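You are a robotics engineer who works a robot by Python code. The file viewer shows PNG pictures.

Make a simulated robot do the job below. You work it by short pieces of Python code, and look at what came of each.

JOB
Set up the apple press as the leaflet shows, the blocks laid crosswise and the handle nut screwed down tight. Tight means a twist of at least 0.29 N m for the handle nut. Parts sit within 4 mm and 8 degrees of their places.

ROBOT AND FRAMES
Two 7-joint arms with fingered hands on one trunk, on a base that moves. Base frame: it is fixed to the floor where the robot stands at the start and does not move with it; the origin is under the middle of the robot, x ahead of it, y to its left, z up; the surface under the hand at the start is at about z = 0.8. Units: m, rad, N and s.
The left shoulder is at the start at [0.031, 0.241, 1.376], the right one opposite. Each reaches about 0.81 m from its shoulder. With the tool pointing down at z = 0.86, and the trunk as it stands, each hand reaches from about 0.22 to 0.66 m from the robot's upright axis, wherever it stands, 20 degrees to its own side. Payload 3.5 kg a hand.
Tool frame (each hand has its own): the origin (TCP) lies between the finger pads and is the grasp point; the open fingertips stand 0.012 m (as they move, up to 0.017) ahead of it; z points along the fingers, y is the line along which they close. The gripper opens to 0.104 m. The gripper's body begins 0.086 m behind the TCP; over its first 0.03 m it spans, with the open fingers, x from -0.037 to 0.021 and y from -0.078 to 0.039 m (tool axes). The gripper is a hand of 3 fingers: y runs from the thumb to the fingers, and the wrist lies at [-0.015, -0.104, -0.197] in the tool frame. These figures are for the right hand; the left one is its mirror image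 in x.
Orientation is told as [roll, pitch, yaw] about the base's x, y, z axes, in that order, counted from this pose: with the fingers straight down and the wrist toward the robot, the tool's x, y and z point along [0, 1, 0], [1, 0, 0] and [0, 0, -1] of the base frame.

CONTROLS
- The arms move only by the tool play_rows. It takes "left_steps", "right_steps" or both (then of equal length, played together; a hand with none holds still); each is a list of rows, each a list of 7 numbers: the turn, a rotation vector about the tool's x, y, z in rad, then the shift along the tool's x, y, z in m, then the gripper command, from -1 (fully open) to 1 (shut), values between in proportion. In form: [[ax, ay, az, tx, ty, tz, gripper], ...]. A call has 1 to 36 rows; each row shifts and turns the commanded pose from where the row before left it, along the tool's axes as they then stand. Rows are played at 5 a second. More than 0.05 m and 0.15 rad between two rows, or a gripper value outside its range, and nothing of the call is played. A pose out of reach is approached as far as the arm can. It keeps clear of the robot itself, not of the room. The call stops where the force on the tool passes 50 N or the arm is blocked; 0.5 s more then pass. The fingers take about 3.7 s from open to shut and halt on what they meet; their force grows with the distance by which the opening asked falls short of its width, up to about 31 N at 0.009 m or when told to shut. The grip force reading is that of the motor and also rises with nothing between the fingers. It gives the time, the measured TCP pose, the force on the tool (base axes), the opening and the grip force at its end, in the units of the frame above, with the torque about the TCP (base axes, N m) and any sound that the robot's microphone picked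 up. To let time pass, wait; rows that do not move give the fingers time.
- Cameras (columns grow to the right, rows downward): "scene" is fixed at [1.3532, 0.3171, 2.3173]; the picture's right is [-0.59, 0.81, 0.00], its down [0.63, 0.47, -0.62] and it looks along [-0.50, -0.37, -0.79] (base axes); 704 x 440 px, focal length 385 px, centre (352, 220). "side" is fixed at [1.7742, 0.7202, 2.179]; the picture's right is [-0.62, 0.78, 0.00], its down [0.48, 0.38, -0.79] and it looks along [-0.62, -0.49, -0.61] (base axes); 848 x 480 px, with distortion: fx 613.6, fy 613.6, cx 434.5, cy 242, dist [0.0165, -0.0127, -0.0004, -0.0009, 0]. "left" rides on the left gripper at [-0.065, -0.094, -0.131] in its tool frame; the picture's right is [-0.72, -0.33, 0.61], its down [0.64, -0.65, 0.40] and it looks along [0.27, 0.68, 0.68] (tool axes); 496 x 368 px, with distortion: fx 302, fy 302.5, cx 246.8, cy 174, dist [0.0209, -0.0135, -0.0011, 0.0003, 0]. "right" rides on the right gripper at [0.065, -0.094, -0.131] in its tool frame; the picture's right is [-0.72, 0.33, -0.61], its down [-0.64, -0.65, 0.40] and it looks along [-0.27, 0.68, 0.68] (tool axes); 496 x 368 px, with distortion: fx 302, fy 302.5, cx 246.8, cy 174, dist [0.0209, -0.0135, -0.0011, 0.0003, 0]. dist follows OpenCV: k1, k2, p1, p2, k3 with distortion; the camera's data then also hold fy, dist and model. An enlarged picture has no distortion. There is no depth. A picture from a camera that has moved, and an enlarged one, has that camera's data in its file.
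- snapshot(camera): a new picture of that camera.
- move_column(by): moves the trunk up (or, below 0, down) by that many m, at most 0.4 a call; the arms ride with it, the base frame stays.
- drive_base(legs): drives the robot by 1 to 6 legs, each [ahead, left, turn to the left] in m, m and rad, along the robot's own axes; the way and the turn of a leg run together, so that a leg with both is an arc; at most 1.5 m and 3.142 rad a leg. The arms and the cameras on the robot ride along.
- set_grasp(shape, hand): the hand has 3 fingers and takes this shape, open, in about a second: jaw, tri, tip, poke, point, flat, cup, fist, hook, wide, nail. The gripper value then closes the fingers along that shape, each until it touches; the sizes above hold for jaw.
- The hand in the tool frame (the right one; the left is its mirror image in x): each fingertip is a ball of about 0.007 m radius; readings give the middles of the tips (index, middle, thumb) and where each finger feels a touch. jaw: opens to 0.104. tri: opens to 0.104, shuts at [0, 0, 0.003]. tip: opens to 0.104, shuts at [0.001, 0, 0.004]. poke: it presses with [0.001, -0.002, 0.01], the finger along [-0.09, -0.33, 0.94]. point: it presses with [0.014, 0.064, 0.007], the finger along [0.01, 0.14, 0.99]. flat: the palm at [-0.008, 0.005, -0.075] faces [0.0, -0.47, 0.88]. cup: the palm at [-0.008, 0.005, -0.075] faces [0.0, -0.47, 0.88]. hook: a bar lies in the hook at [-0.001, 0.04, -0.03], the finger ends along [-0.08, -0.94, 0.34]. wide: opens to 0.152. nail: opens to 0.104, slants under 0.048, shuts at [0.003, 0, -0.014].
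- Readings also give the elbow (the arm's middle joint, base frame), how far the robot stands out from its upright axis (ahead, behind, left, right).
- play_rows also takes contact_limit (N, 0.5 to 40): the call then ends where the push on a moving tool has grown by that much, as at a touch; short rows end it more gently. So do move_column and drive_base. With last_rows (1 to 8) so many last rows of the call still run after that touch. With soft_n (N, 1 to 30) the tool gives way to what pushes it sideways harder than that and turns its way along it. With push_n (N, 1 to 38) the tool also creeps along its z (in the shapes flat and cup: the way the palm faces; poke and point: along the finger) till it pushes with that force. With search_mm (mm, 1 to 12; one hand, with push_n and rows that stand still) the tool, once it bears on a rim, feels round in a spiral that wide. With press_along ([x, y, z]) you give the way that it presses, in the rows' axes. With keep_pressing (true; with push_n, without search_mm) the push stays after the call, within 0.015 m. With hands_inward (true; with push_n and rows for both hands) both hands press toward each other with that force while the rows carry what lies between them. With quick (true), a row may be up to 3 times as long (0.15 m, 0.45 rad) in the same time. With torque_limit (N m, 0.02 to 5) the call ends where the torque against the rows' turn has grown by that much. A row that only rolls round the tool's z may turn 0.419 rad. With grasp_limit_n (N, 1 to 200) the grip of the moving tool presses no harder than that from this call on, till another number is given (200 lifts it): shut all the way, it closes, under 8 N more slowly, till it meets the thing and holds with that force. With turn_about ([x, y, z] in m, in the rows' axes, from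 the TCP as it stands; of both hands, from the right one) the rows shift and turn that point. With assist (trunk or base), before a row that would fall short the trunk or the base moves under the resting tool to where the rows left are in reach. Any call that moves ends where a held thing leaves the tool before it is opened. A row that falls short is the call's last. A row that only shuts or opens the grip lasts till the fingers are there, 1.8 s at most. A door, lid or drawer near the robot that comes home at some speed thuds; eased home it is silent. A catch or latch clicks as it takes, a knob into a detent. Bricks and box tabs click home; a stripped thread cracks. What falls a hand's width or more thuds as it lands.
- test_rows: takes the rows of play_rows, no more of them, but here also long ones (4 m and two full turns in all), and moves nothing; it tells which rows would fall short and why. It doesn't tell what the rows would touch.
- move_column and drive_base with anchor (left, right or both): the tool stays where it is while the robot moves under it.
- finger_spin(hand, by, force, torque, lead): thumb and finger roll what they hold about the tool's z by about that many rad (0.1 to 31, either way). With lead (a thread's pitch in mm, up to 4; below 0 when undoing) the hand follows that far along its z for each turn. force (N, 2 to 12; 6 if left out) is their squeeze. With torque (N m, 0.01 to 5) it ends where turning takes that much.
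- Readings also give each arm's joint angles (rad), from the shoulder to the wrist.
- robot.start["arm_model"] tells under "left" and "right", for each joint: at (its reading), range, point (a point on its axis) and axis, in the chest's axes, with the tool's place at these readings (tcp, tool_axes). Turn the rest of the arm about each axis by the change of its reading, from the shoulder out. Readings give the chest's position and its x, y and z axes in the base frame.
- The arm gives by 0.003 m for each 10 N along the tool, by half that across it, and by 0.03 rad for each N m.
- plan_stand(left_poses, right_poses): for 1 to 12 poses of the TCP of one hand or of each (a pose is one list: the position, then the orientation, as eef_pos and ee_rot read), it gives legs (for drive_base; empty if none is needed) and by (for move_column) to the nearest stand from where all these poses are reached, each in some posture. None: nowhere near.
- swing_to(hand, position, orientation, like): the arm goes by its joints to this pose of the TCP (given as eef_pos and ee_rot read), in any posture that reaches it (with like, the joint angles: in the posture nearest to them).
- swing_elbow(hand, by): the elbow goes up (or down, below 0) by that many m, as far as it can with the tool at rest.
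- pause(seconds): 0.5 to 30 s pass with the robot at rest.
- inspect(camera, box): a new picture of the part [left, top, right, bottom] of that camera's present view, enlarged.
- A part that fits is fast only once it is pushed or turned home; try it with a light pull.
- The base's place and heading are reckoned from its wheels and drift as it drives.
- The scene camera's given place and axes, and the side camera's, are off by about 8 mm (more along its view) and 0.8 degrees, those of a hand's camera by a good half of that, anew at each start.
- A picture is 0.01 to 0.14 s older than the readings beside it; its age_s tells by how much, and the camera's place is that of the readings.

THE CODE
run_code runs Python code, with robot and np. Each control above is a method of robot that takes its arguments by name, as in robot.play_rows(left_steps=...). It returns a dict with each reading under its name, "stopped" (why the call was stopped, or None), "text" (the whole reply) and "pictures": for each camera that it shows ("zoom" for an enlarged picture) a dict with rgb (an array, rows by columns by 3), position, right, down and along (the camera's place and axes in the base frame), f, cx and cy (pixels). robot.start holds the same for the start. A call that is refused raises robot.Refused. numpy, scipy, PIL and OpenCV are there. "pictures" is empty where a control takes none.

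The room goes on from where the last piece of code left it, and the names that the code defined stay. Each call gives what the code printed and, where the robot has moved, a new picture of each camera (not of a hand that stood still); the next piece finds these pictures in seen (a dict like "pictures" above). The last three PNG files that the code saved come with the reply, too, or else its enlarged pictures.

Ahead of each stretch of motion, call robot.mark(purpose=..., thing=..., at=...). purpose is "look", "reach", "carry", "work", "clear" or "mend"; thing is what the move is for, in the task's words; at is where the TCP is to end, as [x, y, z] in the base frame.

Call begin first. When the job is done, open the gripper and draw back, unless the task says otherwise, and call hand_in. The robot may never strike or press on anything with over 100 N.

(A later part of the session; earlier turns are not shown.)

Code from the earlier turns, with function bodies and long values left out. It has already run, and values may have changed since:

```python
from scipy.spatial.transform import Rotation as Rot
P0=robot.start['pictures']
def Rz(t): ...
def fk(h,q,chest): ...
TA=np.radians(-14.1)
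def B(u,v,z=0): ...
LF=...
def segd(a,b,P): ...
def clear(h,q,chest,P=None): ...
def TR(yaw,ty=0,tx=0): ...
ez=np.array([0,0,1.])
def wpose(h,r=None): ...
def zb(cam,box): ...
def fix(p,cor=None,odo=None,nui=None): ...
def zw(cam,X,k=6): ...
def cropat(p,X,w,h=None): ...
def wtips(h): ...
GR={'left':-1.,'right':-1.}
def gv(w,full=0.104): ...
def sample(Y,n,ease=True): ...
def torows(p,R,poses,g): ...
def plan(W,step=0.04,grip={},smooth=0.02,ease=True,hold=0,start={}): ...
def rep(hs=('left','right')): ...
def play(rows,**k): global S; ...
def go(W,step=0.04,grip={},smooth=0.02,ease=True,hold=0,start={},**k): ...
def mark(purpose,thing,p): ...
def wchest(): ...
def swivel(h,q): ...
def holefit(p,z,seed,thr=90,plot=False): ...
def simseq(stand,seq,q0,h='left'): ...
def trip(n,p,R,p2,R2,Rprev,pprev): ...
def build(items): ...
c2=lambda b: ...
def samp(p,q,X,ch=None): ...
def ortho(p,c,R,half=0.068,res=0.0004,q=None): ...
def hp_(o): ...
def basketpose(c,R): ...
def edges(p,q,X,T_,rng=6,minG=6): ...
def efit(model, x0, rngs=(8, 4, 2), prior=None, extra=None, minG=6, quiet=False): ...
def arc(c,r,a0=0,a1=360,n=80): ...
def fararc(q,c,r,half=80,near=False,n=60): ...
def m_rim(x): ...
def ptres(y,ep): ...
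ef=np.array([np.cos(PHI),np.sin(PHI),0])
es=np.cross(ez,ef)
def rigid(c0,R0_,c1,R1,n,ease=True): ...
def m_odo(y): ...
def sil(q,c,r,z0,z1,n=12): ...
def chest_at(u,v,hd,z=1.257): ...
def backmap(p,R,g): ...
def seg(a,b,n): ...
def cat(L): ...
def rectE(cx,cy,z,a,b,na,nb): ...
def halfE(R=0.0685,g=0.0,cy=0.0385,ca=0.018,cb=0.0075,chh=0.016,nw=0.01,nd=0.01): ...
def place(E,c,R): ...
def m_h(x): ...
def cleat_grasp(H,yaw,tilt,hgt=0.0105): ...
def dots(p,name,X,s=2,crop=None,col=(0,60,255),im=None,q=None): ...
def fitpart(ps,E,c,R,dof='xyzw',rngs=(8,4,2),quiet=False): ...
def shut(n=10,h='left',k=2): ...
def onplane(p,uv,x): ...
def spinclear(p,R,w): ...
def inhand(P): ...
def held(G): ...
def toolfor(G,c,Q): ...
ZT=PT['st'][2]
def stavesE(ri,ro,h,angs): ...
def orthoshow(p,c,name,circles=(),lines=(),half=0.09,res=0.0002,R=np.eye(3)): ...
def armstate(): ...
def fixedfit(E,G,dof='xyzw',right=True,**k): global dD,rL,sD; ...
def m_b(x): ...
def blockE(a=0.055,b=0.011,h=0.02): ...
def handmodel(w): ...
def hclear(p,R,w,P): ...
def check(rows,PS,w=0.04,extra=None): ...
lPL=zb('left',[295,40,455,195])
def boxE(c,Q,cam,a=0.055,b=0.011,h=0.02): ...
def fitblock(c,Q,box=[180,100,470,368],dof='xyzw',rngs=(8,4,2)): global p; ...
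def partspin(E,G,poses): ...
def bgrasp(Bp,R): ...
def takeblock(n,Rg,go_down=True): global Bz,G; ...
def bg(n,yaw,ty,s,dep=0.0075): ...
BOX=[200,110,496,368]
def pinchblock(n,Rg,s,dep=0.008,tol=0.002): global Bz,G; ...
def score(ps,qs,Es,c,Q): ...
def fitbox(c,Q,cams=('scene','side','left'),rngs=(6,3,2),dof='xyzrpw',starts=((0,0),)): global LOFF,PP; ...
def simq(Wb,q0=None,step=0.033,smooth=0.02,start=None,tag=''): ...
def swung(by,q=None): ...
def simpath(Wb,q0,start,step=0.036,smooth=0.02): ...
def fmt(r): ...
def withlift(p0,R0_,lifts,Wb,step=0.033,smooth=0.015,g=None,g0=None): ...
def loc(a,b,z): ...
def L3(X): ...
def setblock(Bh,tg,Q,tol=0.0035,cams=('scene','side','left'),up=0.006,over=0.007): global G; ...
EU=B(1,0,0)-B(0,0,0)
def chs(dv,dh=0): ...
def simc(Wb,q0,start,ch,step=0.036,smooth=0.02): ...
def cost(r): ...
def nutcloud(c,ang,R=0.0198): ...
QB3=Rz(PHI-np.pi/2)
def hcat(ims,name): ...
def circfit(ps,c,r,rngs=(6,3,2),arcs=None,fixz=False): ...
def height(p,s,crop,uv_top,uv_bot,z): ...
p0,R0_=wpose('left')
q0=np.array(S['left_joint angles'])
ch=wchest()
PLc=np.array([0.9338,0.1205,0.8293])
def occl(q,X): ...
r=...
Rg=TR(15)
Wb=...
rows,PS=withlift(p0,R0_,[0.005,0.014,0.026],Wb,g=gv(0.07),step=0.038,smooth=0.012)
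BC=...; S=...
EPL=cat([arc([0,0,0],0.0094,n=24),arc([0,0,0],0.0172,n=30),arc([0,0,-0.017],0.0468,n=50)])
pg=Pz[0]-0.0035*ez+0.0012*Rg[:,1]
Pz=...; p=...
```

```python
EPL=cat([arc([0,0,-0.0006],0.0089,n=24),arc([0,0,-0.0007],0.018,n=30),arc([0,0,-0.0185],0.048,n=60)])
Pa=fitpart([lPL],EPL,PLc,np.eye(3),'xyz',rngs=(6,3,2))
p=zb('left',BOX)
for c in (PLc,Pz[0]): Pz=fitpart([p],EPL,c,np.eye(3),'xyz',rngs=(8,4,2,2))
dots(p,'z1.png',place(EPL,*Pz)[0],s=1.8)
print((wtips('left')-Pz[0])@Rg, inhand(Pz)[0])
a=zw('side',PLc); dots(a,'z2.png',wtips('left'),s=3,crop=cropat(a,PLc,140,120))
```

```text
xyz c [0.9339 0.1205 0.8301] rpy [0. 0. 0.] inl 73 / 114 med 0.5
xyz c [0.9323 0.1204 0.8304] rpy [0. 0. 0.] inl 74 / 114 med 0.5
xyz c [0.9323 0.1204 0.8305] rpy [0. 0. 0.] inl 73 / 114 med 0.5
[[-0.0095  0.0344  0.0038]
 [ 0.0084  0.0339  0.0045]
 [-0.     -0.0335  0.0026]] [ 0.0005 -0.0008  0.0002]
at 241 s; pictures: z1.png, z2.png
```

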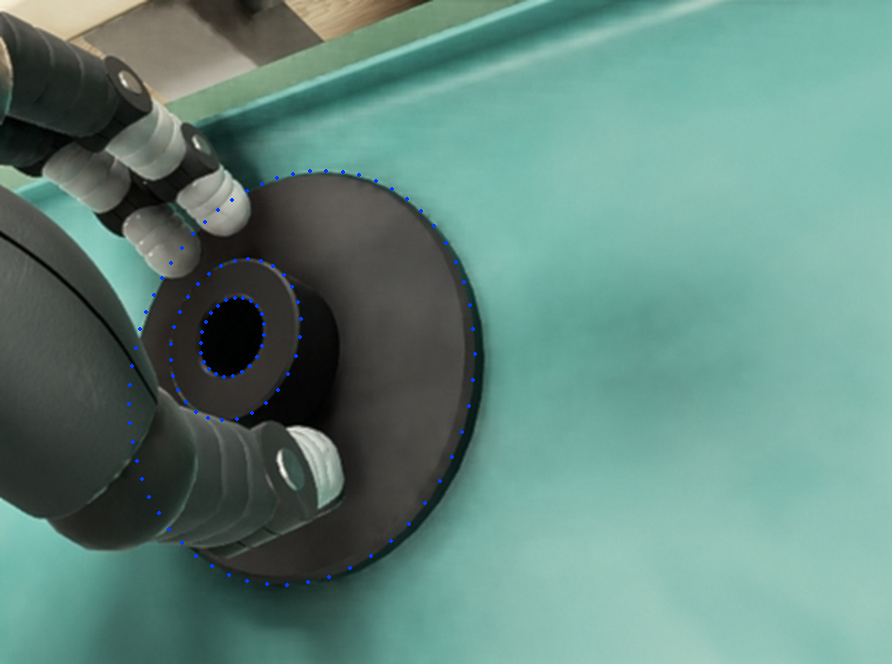

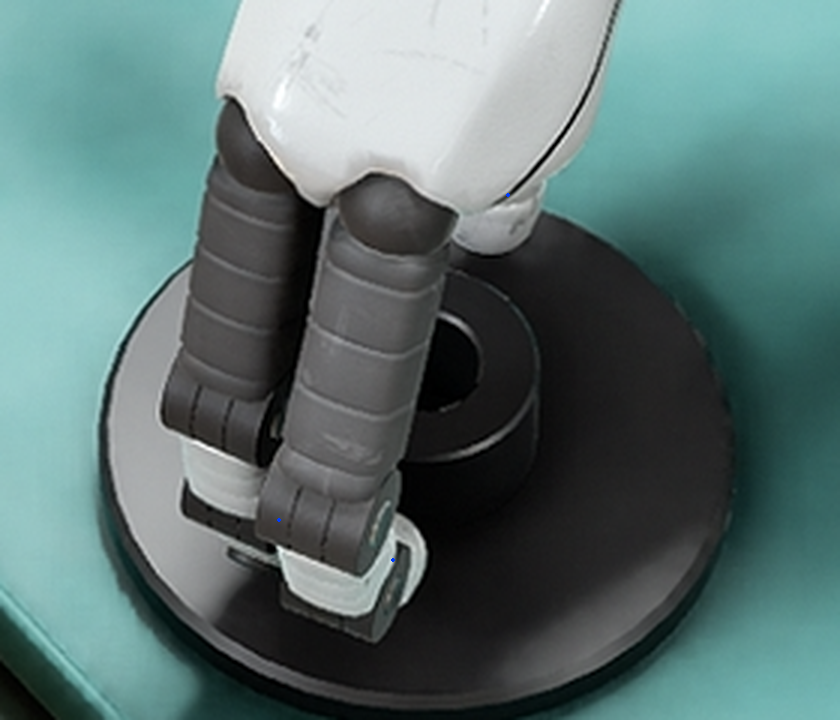

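```python
p0=wpose('left')[0]
go({'left':[(p0-0.0043*ez,None)]},step=0.003,smooth=0,ease=False,grip={'left':gv(0.044)})
shut(14,k=2)
p=zb('left',BOX); Pz=fitpart([p],EPL,*Pz,'xyzrp',rngs=(8,4,2,2)); G=inhand(Pz); t_=(wtips('left')-Pz[0])@Rg; print(t_,G[0])
dots(p,'z1.png',place(EPL,*Pz)[0],s=1.5)
if t_[:,2].min()>0.005:
    mark('carry','pressure plate',loc(0,0,1.016))
    p0,R0_=wpose('left'); play({'left':torows(p0,R0_,[(p0+z*ez,R0_) for z in(0.002,0.005,0.009,0.012)],[1]*4)})
    p=zb('left',BOX); Pz=fitpart([p],EPL,*held(G),'xyzrp',rngs=(8,4,2,2)); G=inhand(Pz); print((wtips('left')-Pz[0])@Rg,G[0]); dots(p,'z2.png',place(EPL,*Pz)[0],s=1.5)
```

```text
t 242.1 stopped None
left [0.9342 0.1206 0.8255] [-0.3  0.1 15.1] F [1.0, 0.2, 0.5] T [0.02, 0.02, -0.01] w 0.0429 gf 0.1 q [1.133, 1.435, -2.042, 0.981, 1.143, -0.487, 1.669]
   left joints allow a turn about the tool's z of: [0.349, -0.698]
t 243.5 stopped None
left [0.9341 0.1205 0.8256] [-0.2  0.1 15.1] F [0.3, -0.2, -0.6] T [-0.02, -0.01, 0.06] w 0.0282 gf 10.0 q [1.133, 1.435, -2.042, 0.983, 1.141, -0.489, 1.67]
   left_mean force: [0.13, -0.1, -0.05]
   left_touch: [[-0.007, 0.0148, 0.004], [0.0081, 0.0158, 0.004], [0.0006, -0.0189, 0.0036]]
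   right_mean force: [0.0, -0.09, 0.05]
   left joints allow a turn about the tool's z of: [0.349, -0.698]
[[-0.0093, 0.018, 0.0043], [0.0085, 0.0205, 0.004], [0.0002, -0.0242, 0.0025]]
xyzrp c [0.9309 0.1197 0.8346] rpy [-0.13  2.1  -0.  ] inl 58 / 114 med 0.5
[[-0.0094  0.0212  0.0133]
 [ 0.0084  0.0237  0.013 ]
 [ 0.0001 -0.021   0.0114]] [ 0.0001 -0.0032 -0.009 ]
t 244.7 stopped None
left [0.934  0.1217 0.8384] [-0.2  0.1 15.1] F [-0.3, 0.2, -5.2] T [-0.01, -0.03, 0.0] w 0.0261 gf 14.0 q [1.164, 1.48, -2.018, 1.033, 1.11, -0.527, 1.656]
   left_touch: [[-0.0078, 0.0124, 0.0039], [0.0088, 0.015, 0.0041], [0.0011, -0.0186, 0.0031]]
   left joints allow a turn about the tool's z of: [0.349, -0.873]
xyzrp c [0.9318 0.1227 0.843 ] rpy [-1.21  0.65 -0.03] inl 69 / 114 med 0.25
[[-0.0102  0.0197  0.0083]
 [ 0.0085  0.0217  0.0086]
 [-0.0014 -0.0223  0.007 ]] [ 0.0016 -0.0019 -0.0046]
at 245 s; pictures: scene, left, side, z1.png, z2.png
```

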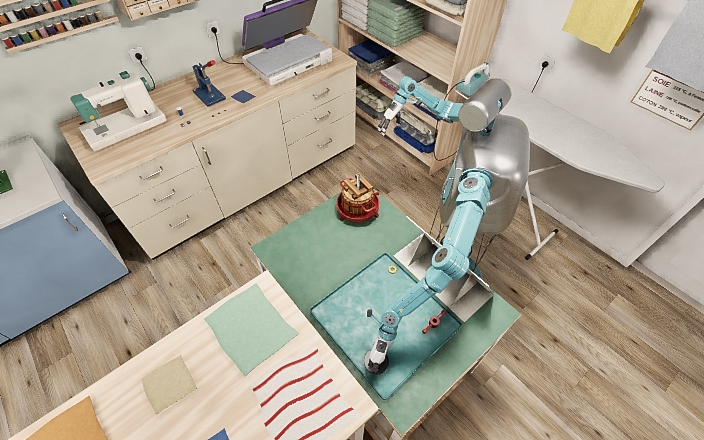

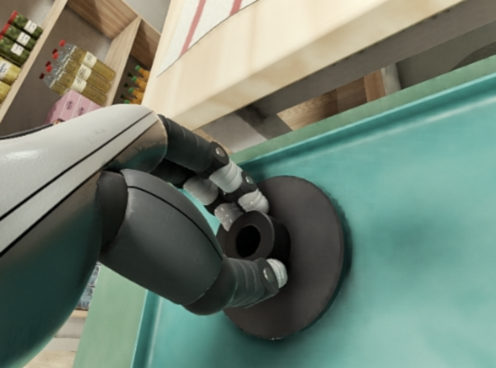

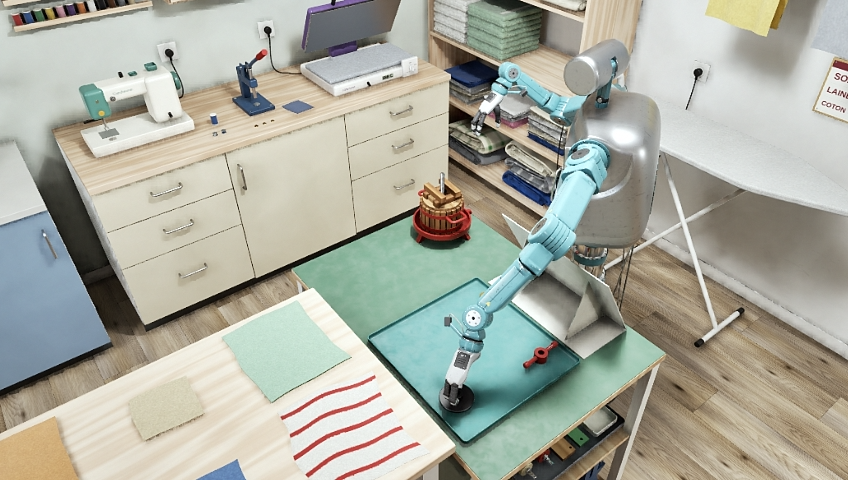

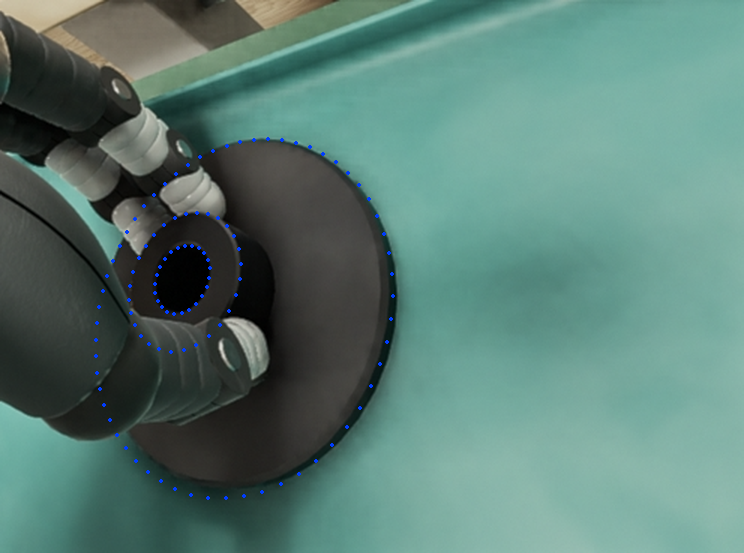

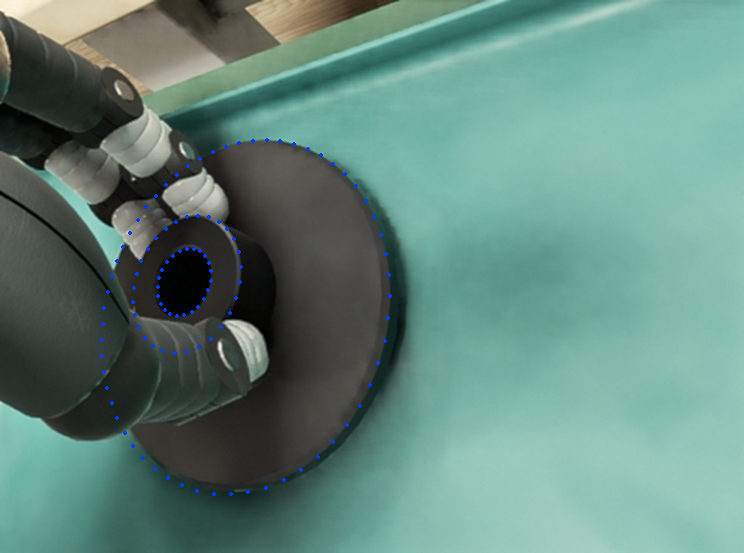

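```python
pold=p; p=zb('left',BOX); Pz=fitpart([p],EPL,*held(G),'xyzrp',rngs=(3,2,2)); G2=inhand(Pz); print(G[0],G2[0])
p0,R0_=wpose('left'); Rt=TR(-62); G=(G2[0],R0_.T@Rz(0))
hovc=loc(0,0,ZT+0.025+0.012); hov=hovc-Rt@G[0]
Wb=[(p0+0.05*ez-0.01*EU,R0_),(B(0.76,0.08,0.92),TR(-15)),(B(0.62,-0.13,1.05),TR(-45)),(hov+0.06*ef+0.05*es+0.006*ez,Rt),(hov,Rt)]
rows,PS=plan({'left':Wb},step=0.03,smooth=0.025)
EPLall=cat([arc([0,0,-0.025],r,n=40) for r in(0.012,0.024,0.036,0.048)])
ok=check(rows,PS,0.036); cs=partspin(EPLall,G,PS['left']); print(cs,L3([a for a,b in PS['left'][-8:]]))
if ok and cs>0.005 and np.linalg.norm(G2[0]-[0.0016,-0.0019,-0.0046])<0.001:
    play(rows,grasp_limit_n=16); armstate()
    p=zb('left',BOX); Pz=fitpart([p],EPL,*held(G),'xyzrp',rngs=(6,3,2,2)); print(inhand(Pz)[0],L3(Pz[0])); dots(p,'z1.png',place(EPL,*Pz)[0],s=1.5)
    PP=[zw(c,Pz[0]-0.03*ez) for c in('scene','side')]
    hcat([dots(a,'z2.png',place(EPL,*Pz)[0],s=s,crop=cropat(a,Pz[0]-0.03*ez,w)) for a,s,w in zip(PP,(3.5,2.8),(100,125))],'z2.png')
```

```text
xyzrp c [0.9318 0.1228 0.8429] rpy [-1.23  0.61 -0.03] inl 70 / 114 med 0.25
[ 0.0016 -0.0019 -0.0046] [ 0.0016 -0.0018 -0.0045]
31 rows q [ 1.72  0.43 -1.56  1.77  0.99 -1.53  1.48] sw 92.9 err 0.0 clear [0.124 0.139 0.144 0.139 0.189] lim [1.24 0.83 0.57 0.48 1.78 0.47 1.3 ] dq 0.12 spin 0.0238 every row is in reach
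0.005078544574280818 [[ 0.1275  0.1136  1.0678]
 [ 0.1073  0.0938  1.0758]
 [ 0.087   0.074   1.0836]
 [ 0.0664  0.0543  1.0897]
 [ 0.0448  0.0351  1.0918]
 [ 0.0225  0.0162  1.0906]
 [ 0.0066  0.003   1.0891]
 [ 0.0001 -0.0024  1.0884]]
t 251.4 stopped None
left [ 0.3563 -0.382   1.0863] [  0.2  -0.1 -62. ] F [-0.2, 0.2, -4.6] T [-0.02, 0.01, 0.0] w 0.026 gf 15.8 q [1.744, 0.421, -1.616, 1.756, 1.004, -1.494, 1.504]
   left_touch: [[-0.0075, 0.0138, 0.0039], [0.0079, 0.0154, 0.004], [0.0017, -0.019, 0.0032]]
   left joints allow a turn about the tool's z of: [2.443, -1.745]
swivel 95.8 clear [0.157 0.187 0.272 0.316 0.279] chest [0.098, 0.0773, 1.2651]
xyzrp c [ 0.359  -0.3805  1.0866] rpy [ -2.04   1.29 -77.03] inl 60 / 114 med 0.75
[ 0.0031 -0.0001 -0.0003] [ 0.0021 -0.0031  1.0866]
at 251 s; pictures: scene, left, side, z1.png, z2.png
```

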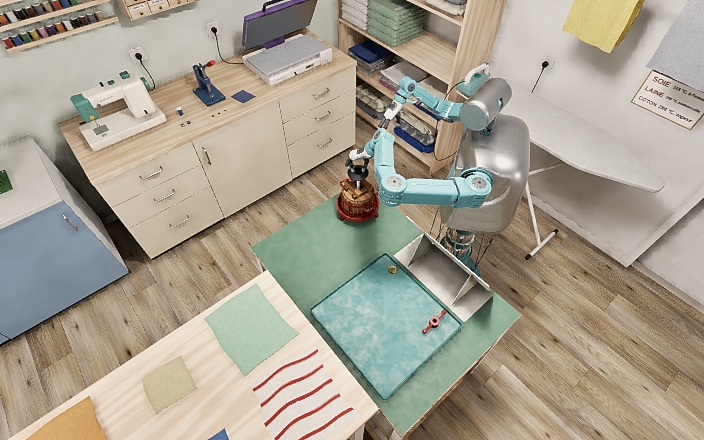

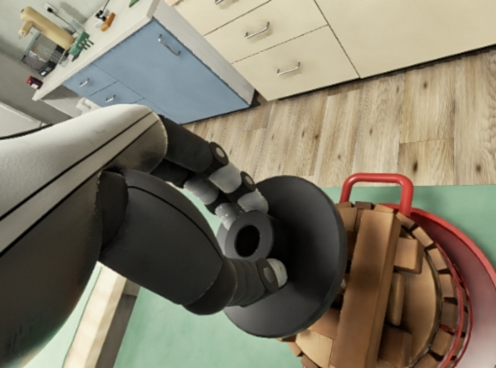

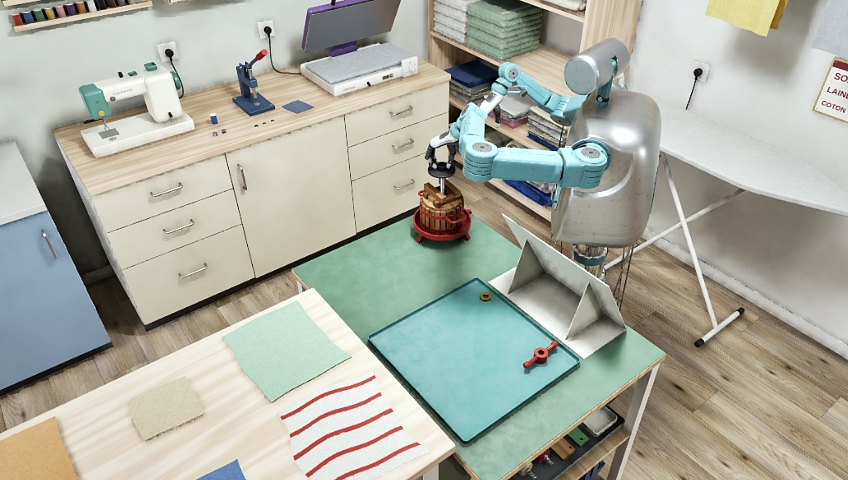

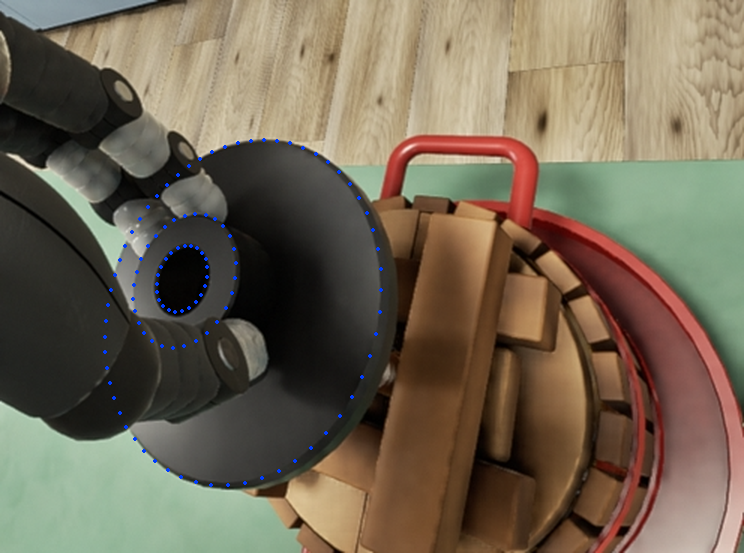

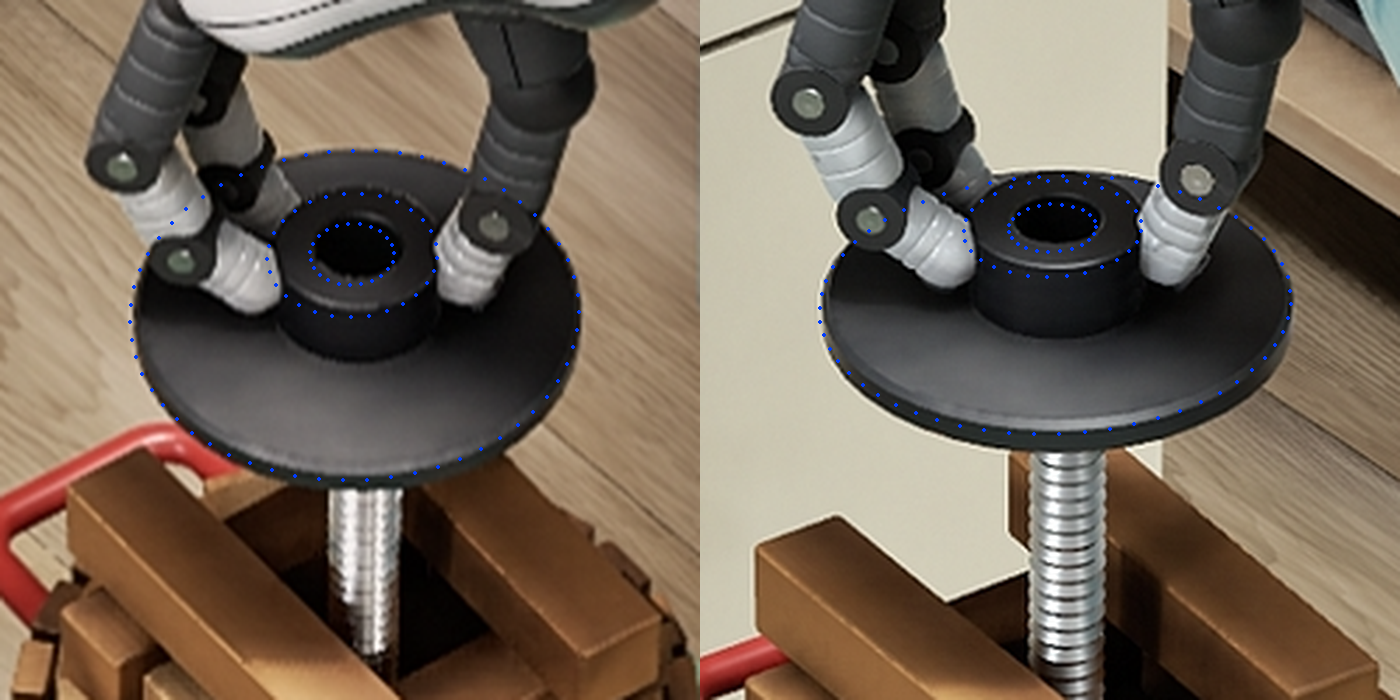

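```python
def revE(prof,c,Q,cam):
    v=Q.T@(cam-c); a=np.degrees(np.arctan2(v[1],v[0])); L=[]
    for r,z,side,n in prof:
        a0,a1={'all':(0,350),'near':(-80,80),'far':(100,260)}[side]; L.append(arc([0,0,z],r,a+a0,a+a1,n))
    return cat(L)
PRPL=[(0.0089,-0.0005,'all',16),(0.018,-0.0007,'all',20),(0.018,-0.017,'near',8),(0.048,-0.0185,'far',30),(0.048,-0.025,'near',30)]
def fit3(Ef,c,Q,cams=('scene','side','left'),dof='xyzrp',rngs=(5,3,2,2),pri=(0.004,0.004,0.003),box=[180,110,470,368],w=(100,125)):
    global PP,LOFF
    PP=[zw(k,c-0.015*ez) if k in('scene','side') else zb(k,box) for k in cams]; QQ=[fix(p) for p in PP]
    EE=[Ef(c,Q,q['position']) for q in QQ]; idx=['xyzrpw'.index(k) for k in dof]; n=len(idx)
    def pz(x): y=np.zeros(6); y[idx]=x[:n]; return c+y[:3],Rot.from_rotvec(y[3:]*10).as_matrix()@Q
    def model(x):
        c2,Q2=pz(x); return [(p,q,*place(E,c2+(x[n:] if p['cam']=='left' else 0),Q2)) for p,q,E in zip(PP,QQ,EE)]
    x=efit(model,np.zeros(n+3),rngs,extra=lambda y:np.repeat(y[n:]/np.array(pri),12),quiet=True); c2,Q2=pz(x); LOFF=x[n:]
    sc=[int(score([p],[q],[E],c2+(x[n:] if p['cam']=='left' else 0),Q2)) for p,q,E in zip(PP,QQ,EE)]
    print('ef,es,z',L3(c2),'axis tilt(ef,es) deg',np.degrees([Q2[:,2]@ef,Q2[:,2]@es]).round(1),'yaw',np.degrees(np.arctan2(Q2[1,0],Q2[0,0])).round(1),'left offset',LOFF,'inl',sc,'/',len(EE[0][0]))
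    hcat([dots(p,'z1.png',X,s=280/w[p['cam']=='side'],crop=cropat(p,c2-0.015*ez,w[p['cam']=='side'])) if p['cam'] in('scene','side') else dots(p,'z1.png',X,s=1.4) for p,q,X,_ in model(x)],'z1.png')
    return c2,Q2
EfPL=lambda c,Q,cam:revE(PRPL,c,Q,cam)
Pz=fit3(EfPL,*held(G)); print('bottom',L3(Pz[0]-0.025*Pz[1][:,2]),'pred',L3(held(G)[0]),inhand(Pz)[0])
```

```text
ef,es,z [ 0.001 -0.003  1.088] axis tilt(ef,es) deg [0.9 0.1] yaw -77.0 left offset [-0.0004  0.0007 -0.0004] inl [88, 77, 57] / 104
bottom [ 0.0005 -0.0031  1.063 ] pred [-0.0002 -0.0029  1.0908] [ 0.0024 -0.001  -0.0017]
at 251 s; pictures: z1.png
```

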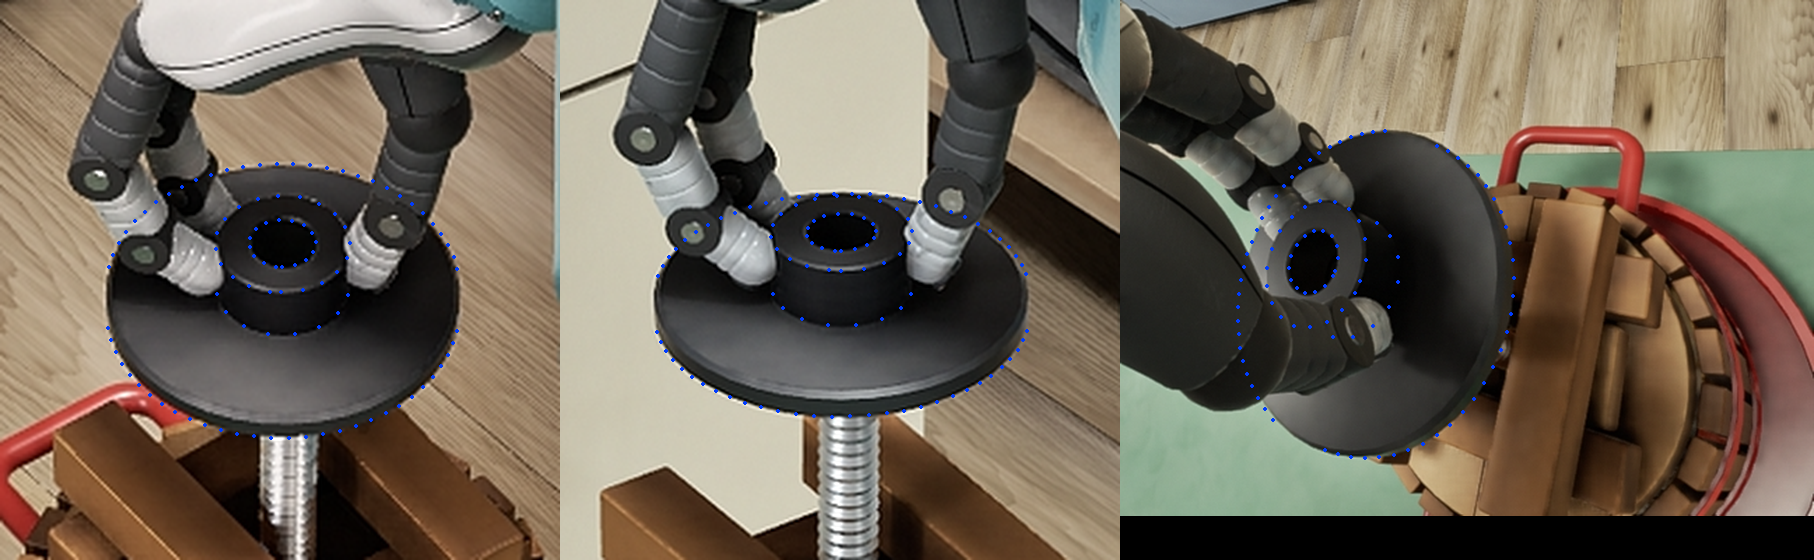

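```python
G=inhand(Pz); p0,R0_=wpose('left'); dxy=-0.0003*ef+0.003*es
go({'left':[(p0+dxy-0.003*ez,None),(p0+dxy-0.018*ez,None)]},step=0.003,smooth=0,ease=False,contact_limit=3)
Pz=fit3(EfPL,*held(G)); print('bottom',L3(Pz[0]-0.025*Pz[1][:,2]),'pred',L3(held(G)[0]),inhand(Pz)[0])
```

```text
t 253.2 stopped None
left [ 0.3571 -0.3792  1.0674] [  0.2  -0.1 -62. ] F [-0.2, 1.6, -3.7] T [-0.01, 0.02, -0.01] w 0.0262 gf 16.1 q [1.71, 0.431, -1.632, 1.773, 0.965, -1.478, 1.525]
   left_touch: [[-0.0066, 0.0143, 0.0039], [0.0079, 0.0154, 0.004], [-0.0002, -0.0202, 0.0026]]
   left joints allow a turn about the tool's z of: [2.443, -1.745]
ef,es,z [ 0.0013 -0.      1.0703] axis tilt(ef,es) deg [0.8 0.1] yaw -77.0 left offset [ 0.0006  0.0002 -0.0014] inl [83, 81, 56] / 104
bottom [ 0.001  -0.0001  1.0453] pred [ 0.0009 -0.0001  1.0691] [ 0.0027 -0.0007 -0.0029]
at 253 s; pictures: scene, left, side, z1.png
```

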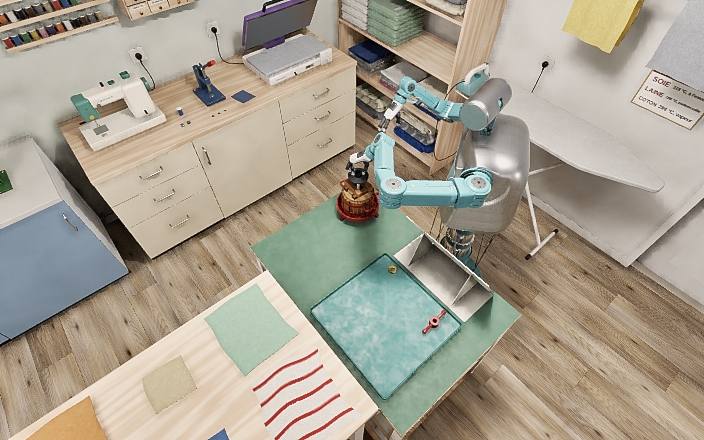

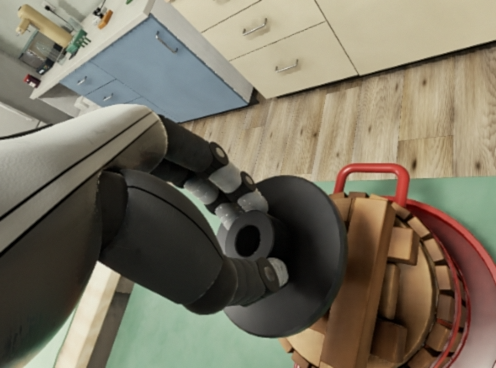

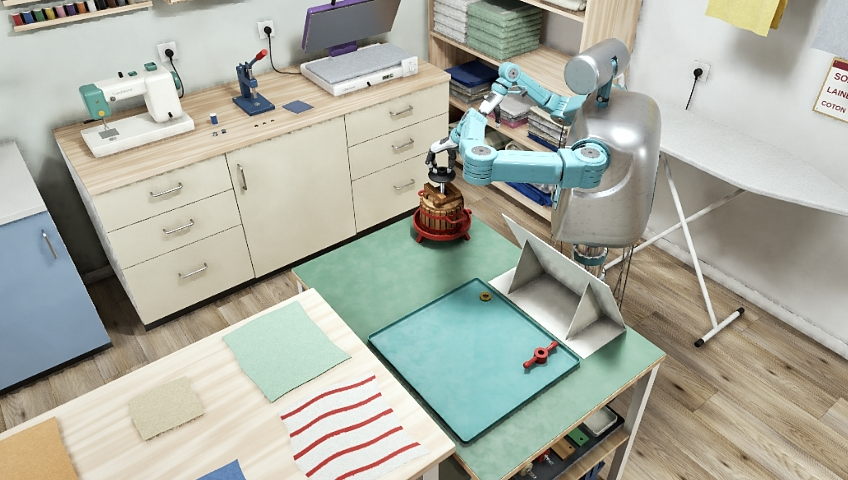

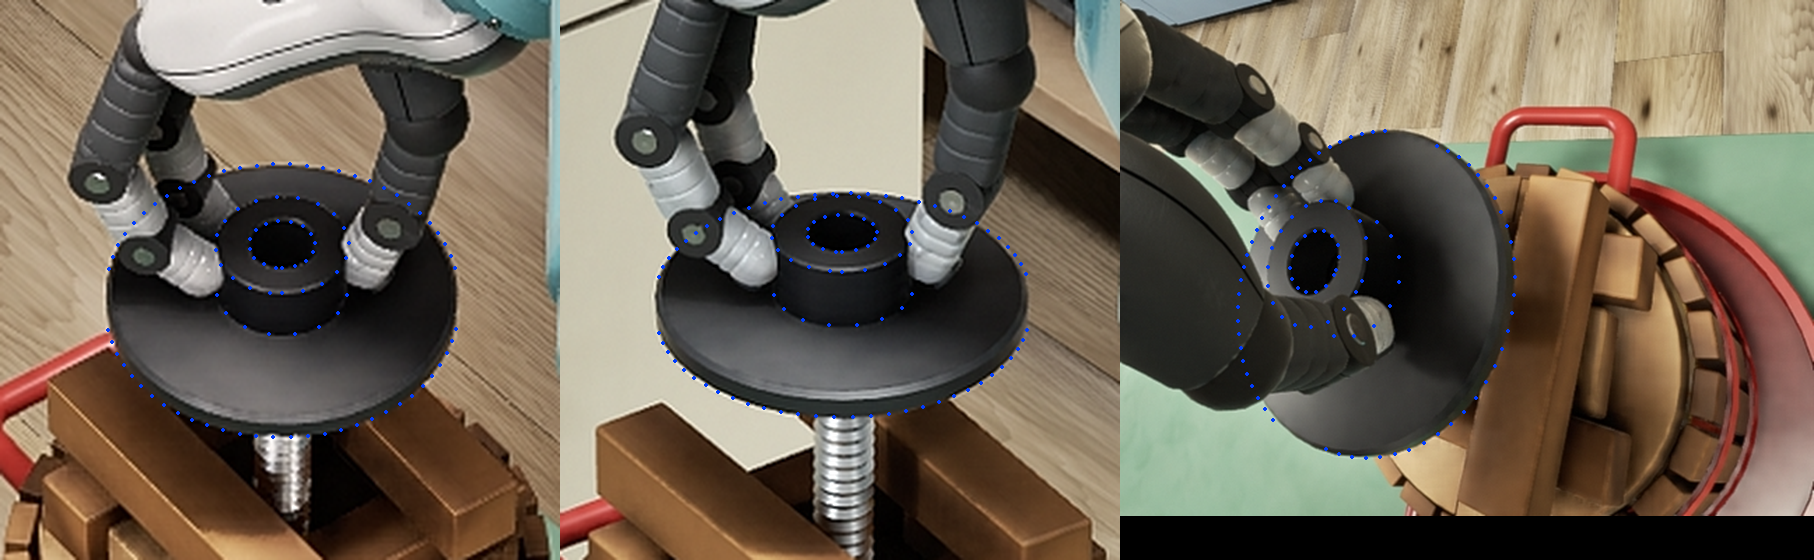

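```python
G=inhand(Pz); p0,R0_=wpose('left'); dxy=-0.0006*ef+0.0002*es
go({'left':[(p0+dxy-0.01*ez,None),(p0+dxy-0.055*ez,None)]},step=0.0045,smooth=0,ease=False,contact_limit=4)
Pz=fit3(EfPL,*held(G)); print('bottom',L3(Pz[0]-0.025*Pz[1][:,2]),'pred',L3(held(G)[0]),inhand(Pz)[0])
```

```text
t 256.4 stopped stopped in row 13 (left hand): the force on the tool changed by as much as was asked; the commanded pose now lies on the row's line, as far along as the tool got
left [ 0.3563 -0.3776  1.0199] [  0.2  -0.1 -62. ] F [-0.6, -0.8, -4.5] T [0.01, 0.01, -0.02] w 0.0262 gf 15.9 q [1.618, 0.426, -1.672, 1.763, 0.864, -1.433, 1.562]
   left_touch: [[-0.007, 0.0139, 0.0038], [0.0074, 0.0147, 0.0042], [0.0014, -0.0196, 0.0031]]
   left joints allow a turn about the tool's z of: [2.443, -1.92]
   stopped in row 13 (left hand): the force on the tool changed by as much as was asked; the commanded pose now lies on the row's line, as far along as the tool got
ef,es,z [0.0006 0.     1.0231] axis tilt(ef,es) deg [ 0.2 -0.7] yaw -77.0 left offset [-0.0001  0.0002 -0.0003] inl [70, 64, 42] / 104
bottom [0.0005 0.0003 0.9981] pred [0.0001 0.0012 1.0228] [ 0.0022  0.0006 -0.0032]
at 256 s; pictures: scene, left, side, z1.png
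```

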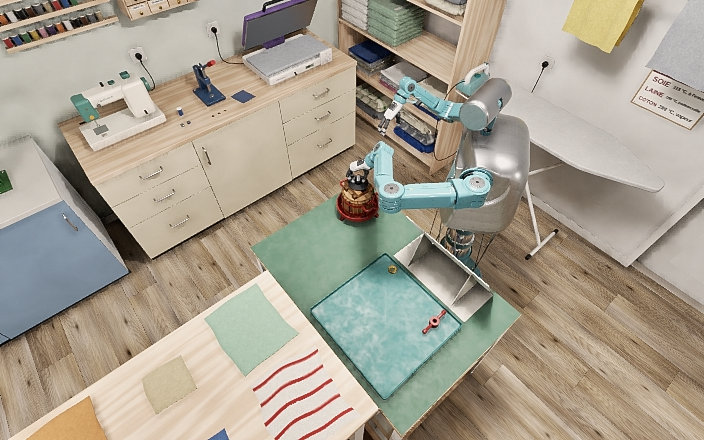

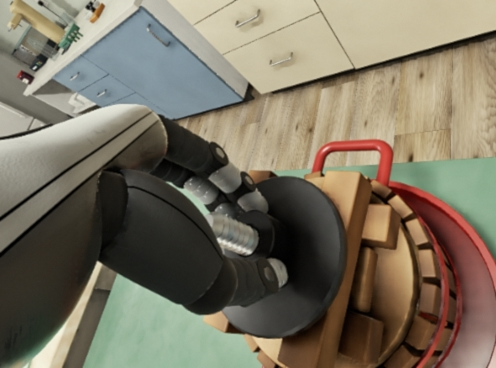

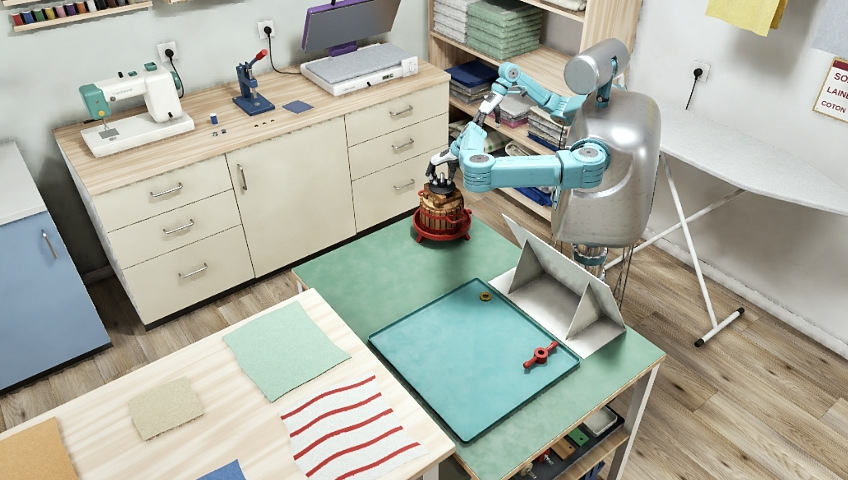

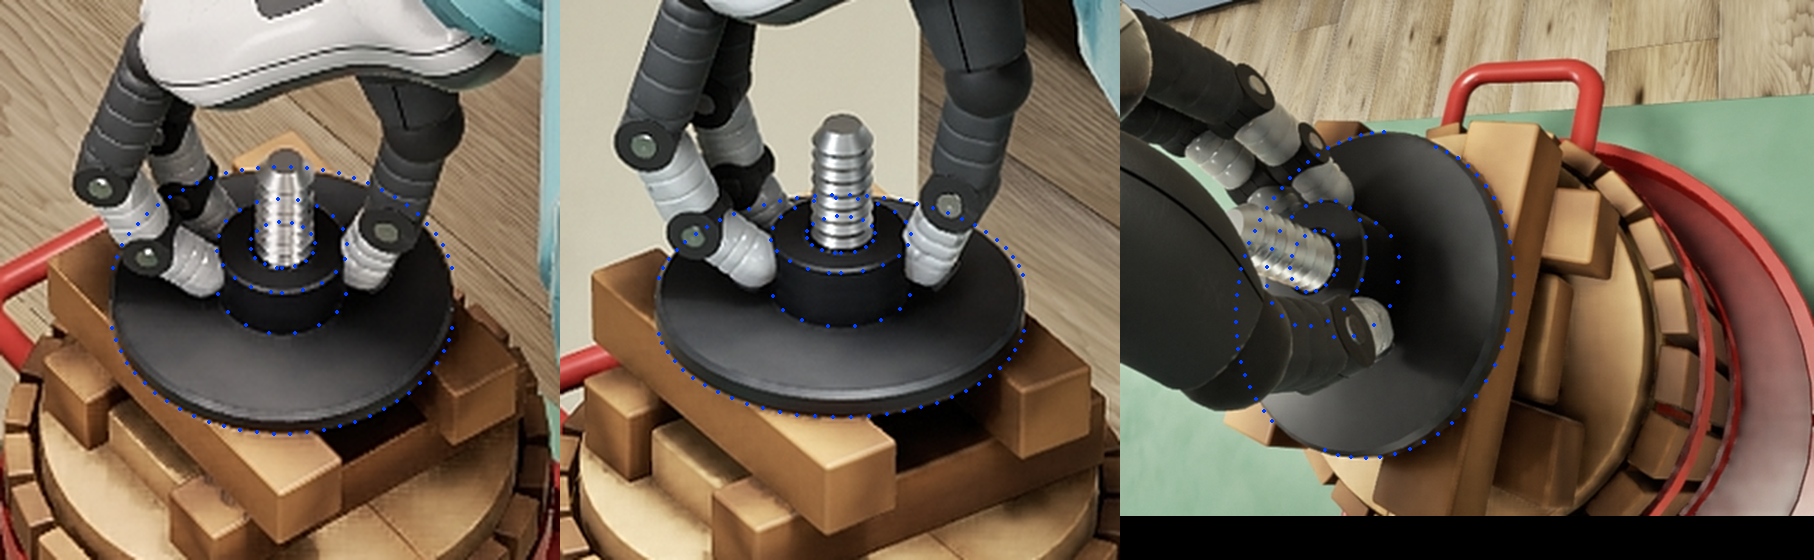

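```python
p0,R0_=wpose('left'); q0=np.array(S['left_joint angles']); ch=wchest()
WAc=np.array([0.5514,-0.0482,0.8127]); pg=WAc+0.0035*ez
for yaw in (-170,-155,-140,-125,-110,-90,30,50,70,90):
  for ym in ((yaw-62)/2,yaw*0.8-12):
    Wb=[(p0+0.06*ez,R0_),(B(0.58,-0.1,1.06),TR(ym)),(pg+0.09*ez+0.02*EU,TR(yaw)),(pg,TR(yaw))]
    r=simc(Wb,q0,(p0,R0_),ch); print(yaw,ym,fmt(r),clear('left',r['q'],ch).round(3) if r else '')
```

```text
-170 -116.0 q=[ 1.2  1.3 -1.9  1.7  2.2 -0.9 -1.9] sw=0 cl=0.036 lim=0.47 dq=0.26 L=0.78 JL=8.8 [0.114 0.127 0.062 0.136 0.036]
-170 -148.0 q=[ 1.1  1.3 -1.8  1.7  2.2 -0.9 -1.9] sw=0 cl=0.040 lim=0.52 dq=0.23 L=0.90 JL=9.1 [0.112 0.125 0.062 0.136 0.036]
-155 -108.5 q=[ 1.2  1.4 -1.9  1.7  2.3 -0.7 -1.8] sw=0 cl=0.036 lim=0.45 dq=0.26 L=0.69 JL=8.8 [0.12  0.121 0.062 0.117 0.036]
-155 -136.0 q=[ 1.1  1.4 -1.9  1.7  2.3 -0.7 -1.8] sw=0 cl=0.040 lim=0.51 dq=0.24 L=0.83 JL=9.0 [0.118 0.12  0.062 0.117 0.036]
-140 -101.0 q=[ 1.2  1.5 -2.1  1.8  2.4 -0.5 -1.7] sw=0 cl=0.036 lim=0.42 dq=0.26 L=0.63 JL=9.0 [0.124 0.109 0.06  0.096 0.036]
-140 -124.0 q=[ 1.2  1.5 -2.   1.8  2.3 -0.5 -1.7] sw=0 cl=0.036 lim=0.49 dq=0.24 L=0.76 JL=9.0 [0.123 0.109 0.06  0.096 0.036]
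-125 -93.5 q=[ 1.3  1.5 -2.2  1.9  2.3 -0.2 -1.5] sw=0 cl=0.036 lim=0.36 dq=0.26 L=0.63 JL=9.1 [0.127 0.094 0.058 0.073 0.036]
-125 -112.0 q=[ 1.3  1.5 -2.1  1.9  2.3 -0.2 -1.5] sw=0 cl=0.036 lim=0.43 dq=0.25 L=0.69 JL=9.0 [0.127 0.093 0.058 0.073 0.036]
-110 -86.0 q=[ 1.2  1.5 -2.1  2.   1.  -0.1  0. ] sw=0 cl=0.025 lim=0.28 dq=0.26 L=0.63 JL=9.0 [0.128 0.074 0.056 0.048 0.036]
-110 -100.0 q=[ 1.2  1.5 -2.1  2.   1.  -0.1  0. ] sw=0 cl=0.032 lim=0.33 dq=0.26 L=0.63 JL=8.9 [0.128 0.074 0.056 0.048 0.036]
-90 -76.0 q=[ 1.6  1.5 -2.5  2.1 -0.3 -0.4  1.6] sw=0 cl=0.004 lim=0.02 dq=0.38 L=0.63 JL=9.0 [0.129 0.045 0.051 0.011 0.036]
-90 -84.0 q=[ 1.6  1.5 -2.5  2.1 -0.3 -0.4  1.6] sw=0 cl=0.005 lim=0.02 dq=0.39 L=0.63 JL=9.2 [0.129 0.045 0.051 0.011 0.036]
30 -16.0 fail 
30 12.0 fail 
50 -6.0 fail 
50 28.0 fail 
70 4.0 fail 
70 44.0 fail 
90 14.0 fail 
90 60.0 fail
at 256 s; pictures: none, as the robot has not moved
```

```python
WAp=[zw(c,WAc+0.03*ez) for c in('scene','side')]
near=LF[np.linalg.norm(LF-WAc,axis=1)<0.25]
ims=[dots(p,'z1.png',near,s=s) for p,s in zip(WAp,(1.5,1.3))]; ims[0].save('z1.png'); ims[1].save('z2.png')
hcat([orthoshow(p,np.array([WAc[0],WAc[1],0.816]),None,circles=(0.02,0.04,0.05),half=0.08,res=0.00025,R=Rz(TA)) for p in WAp],'z3.png')
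```

```text
at 256 s; pictures: z1.png, z2.png, z3.png
```

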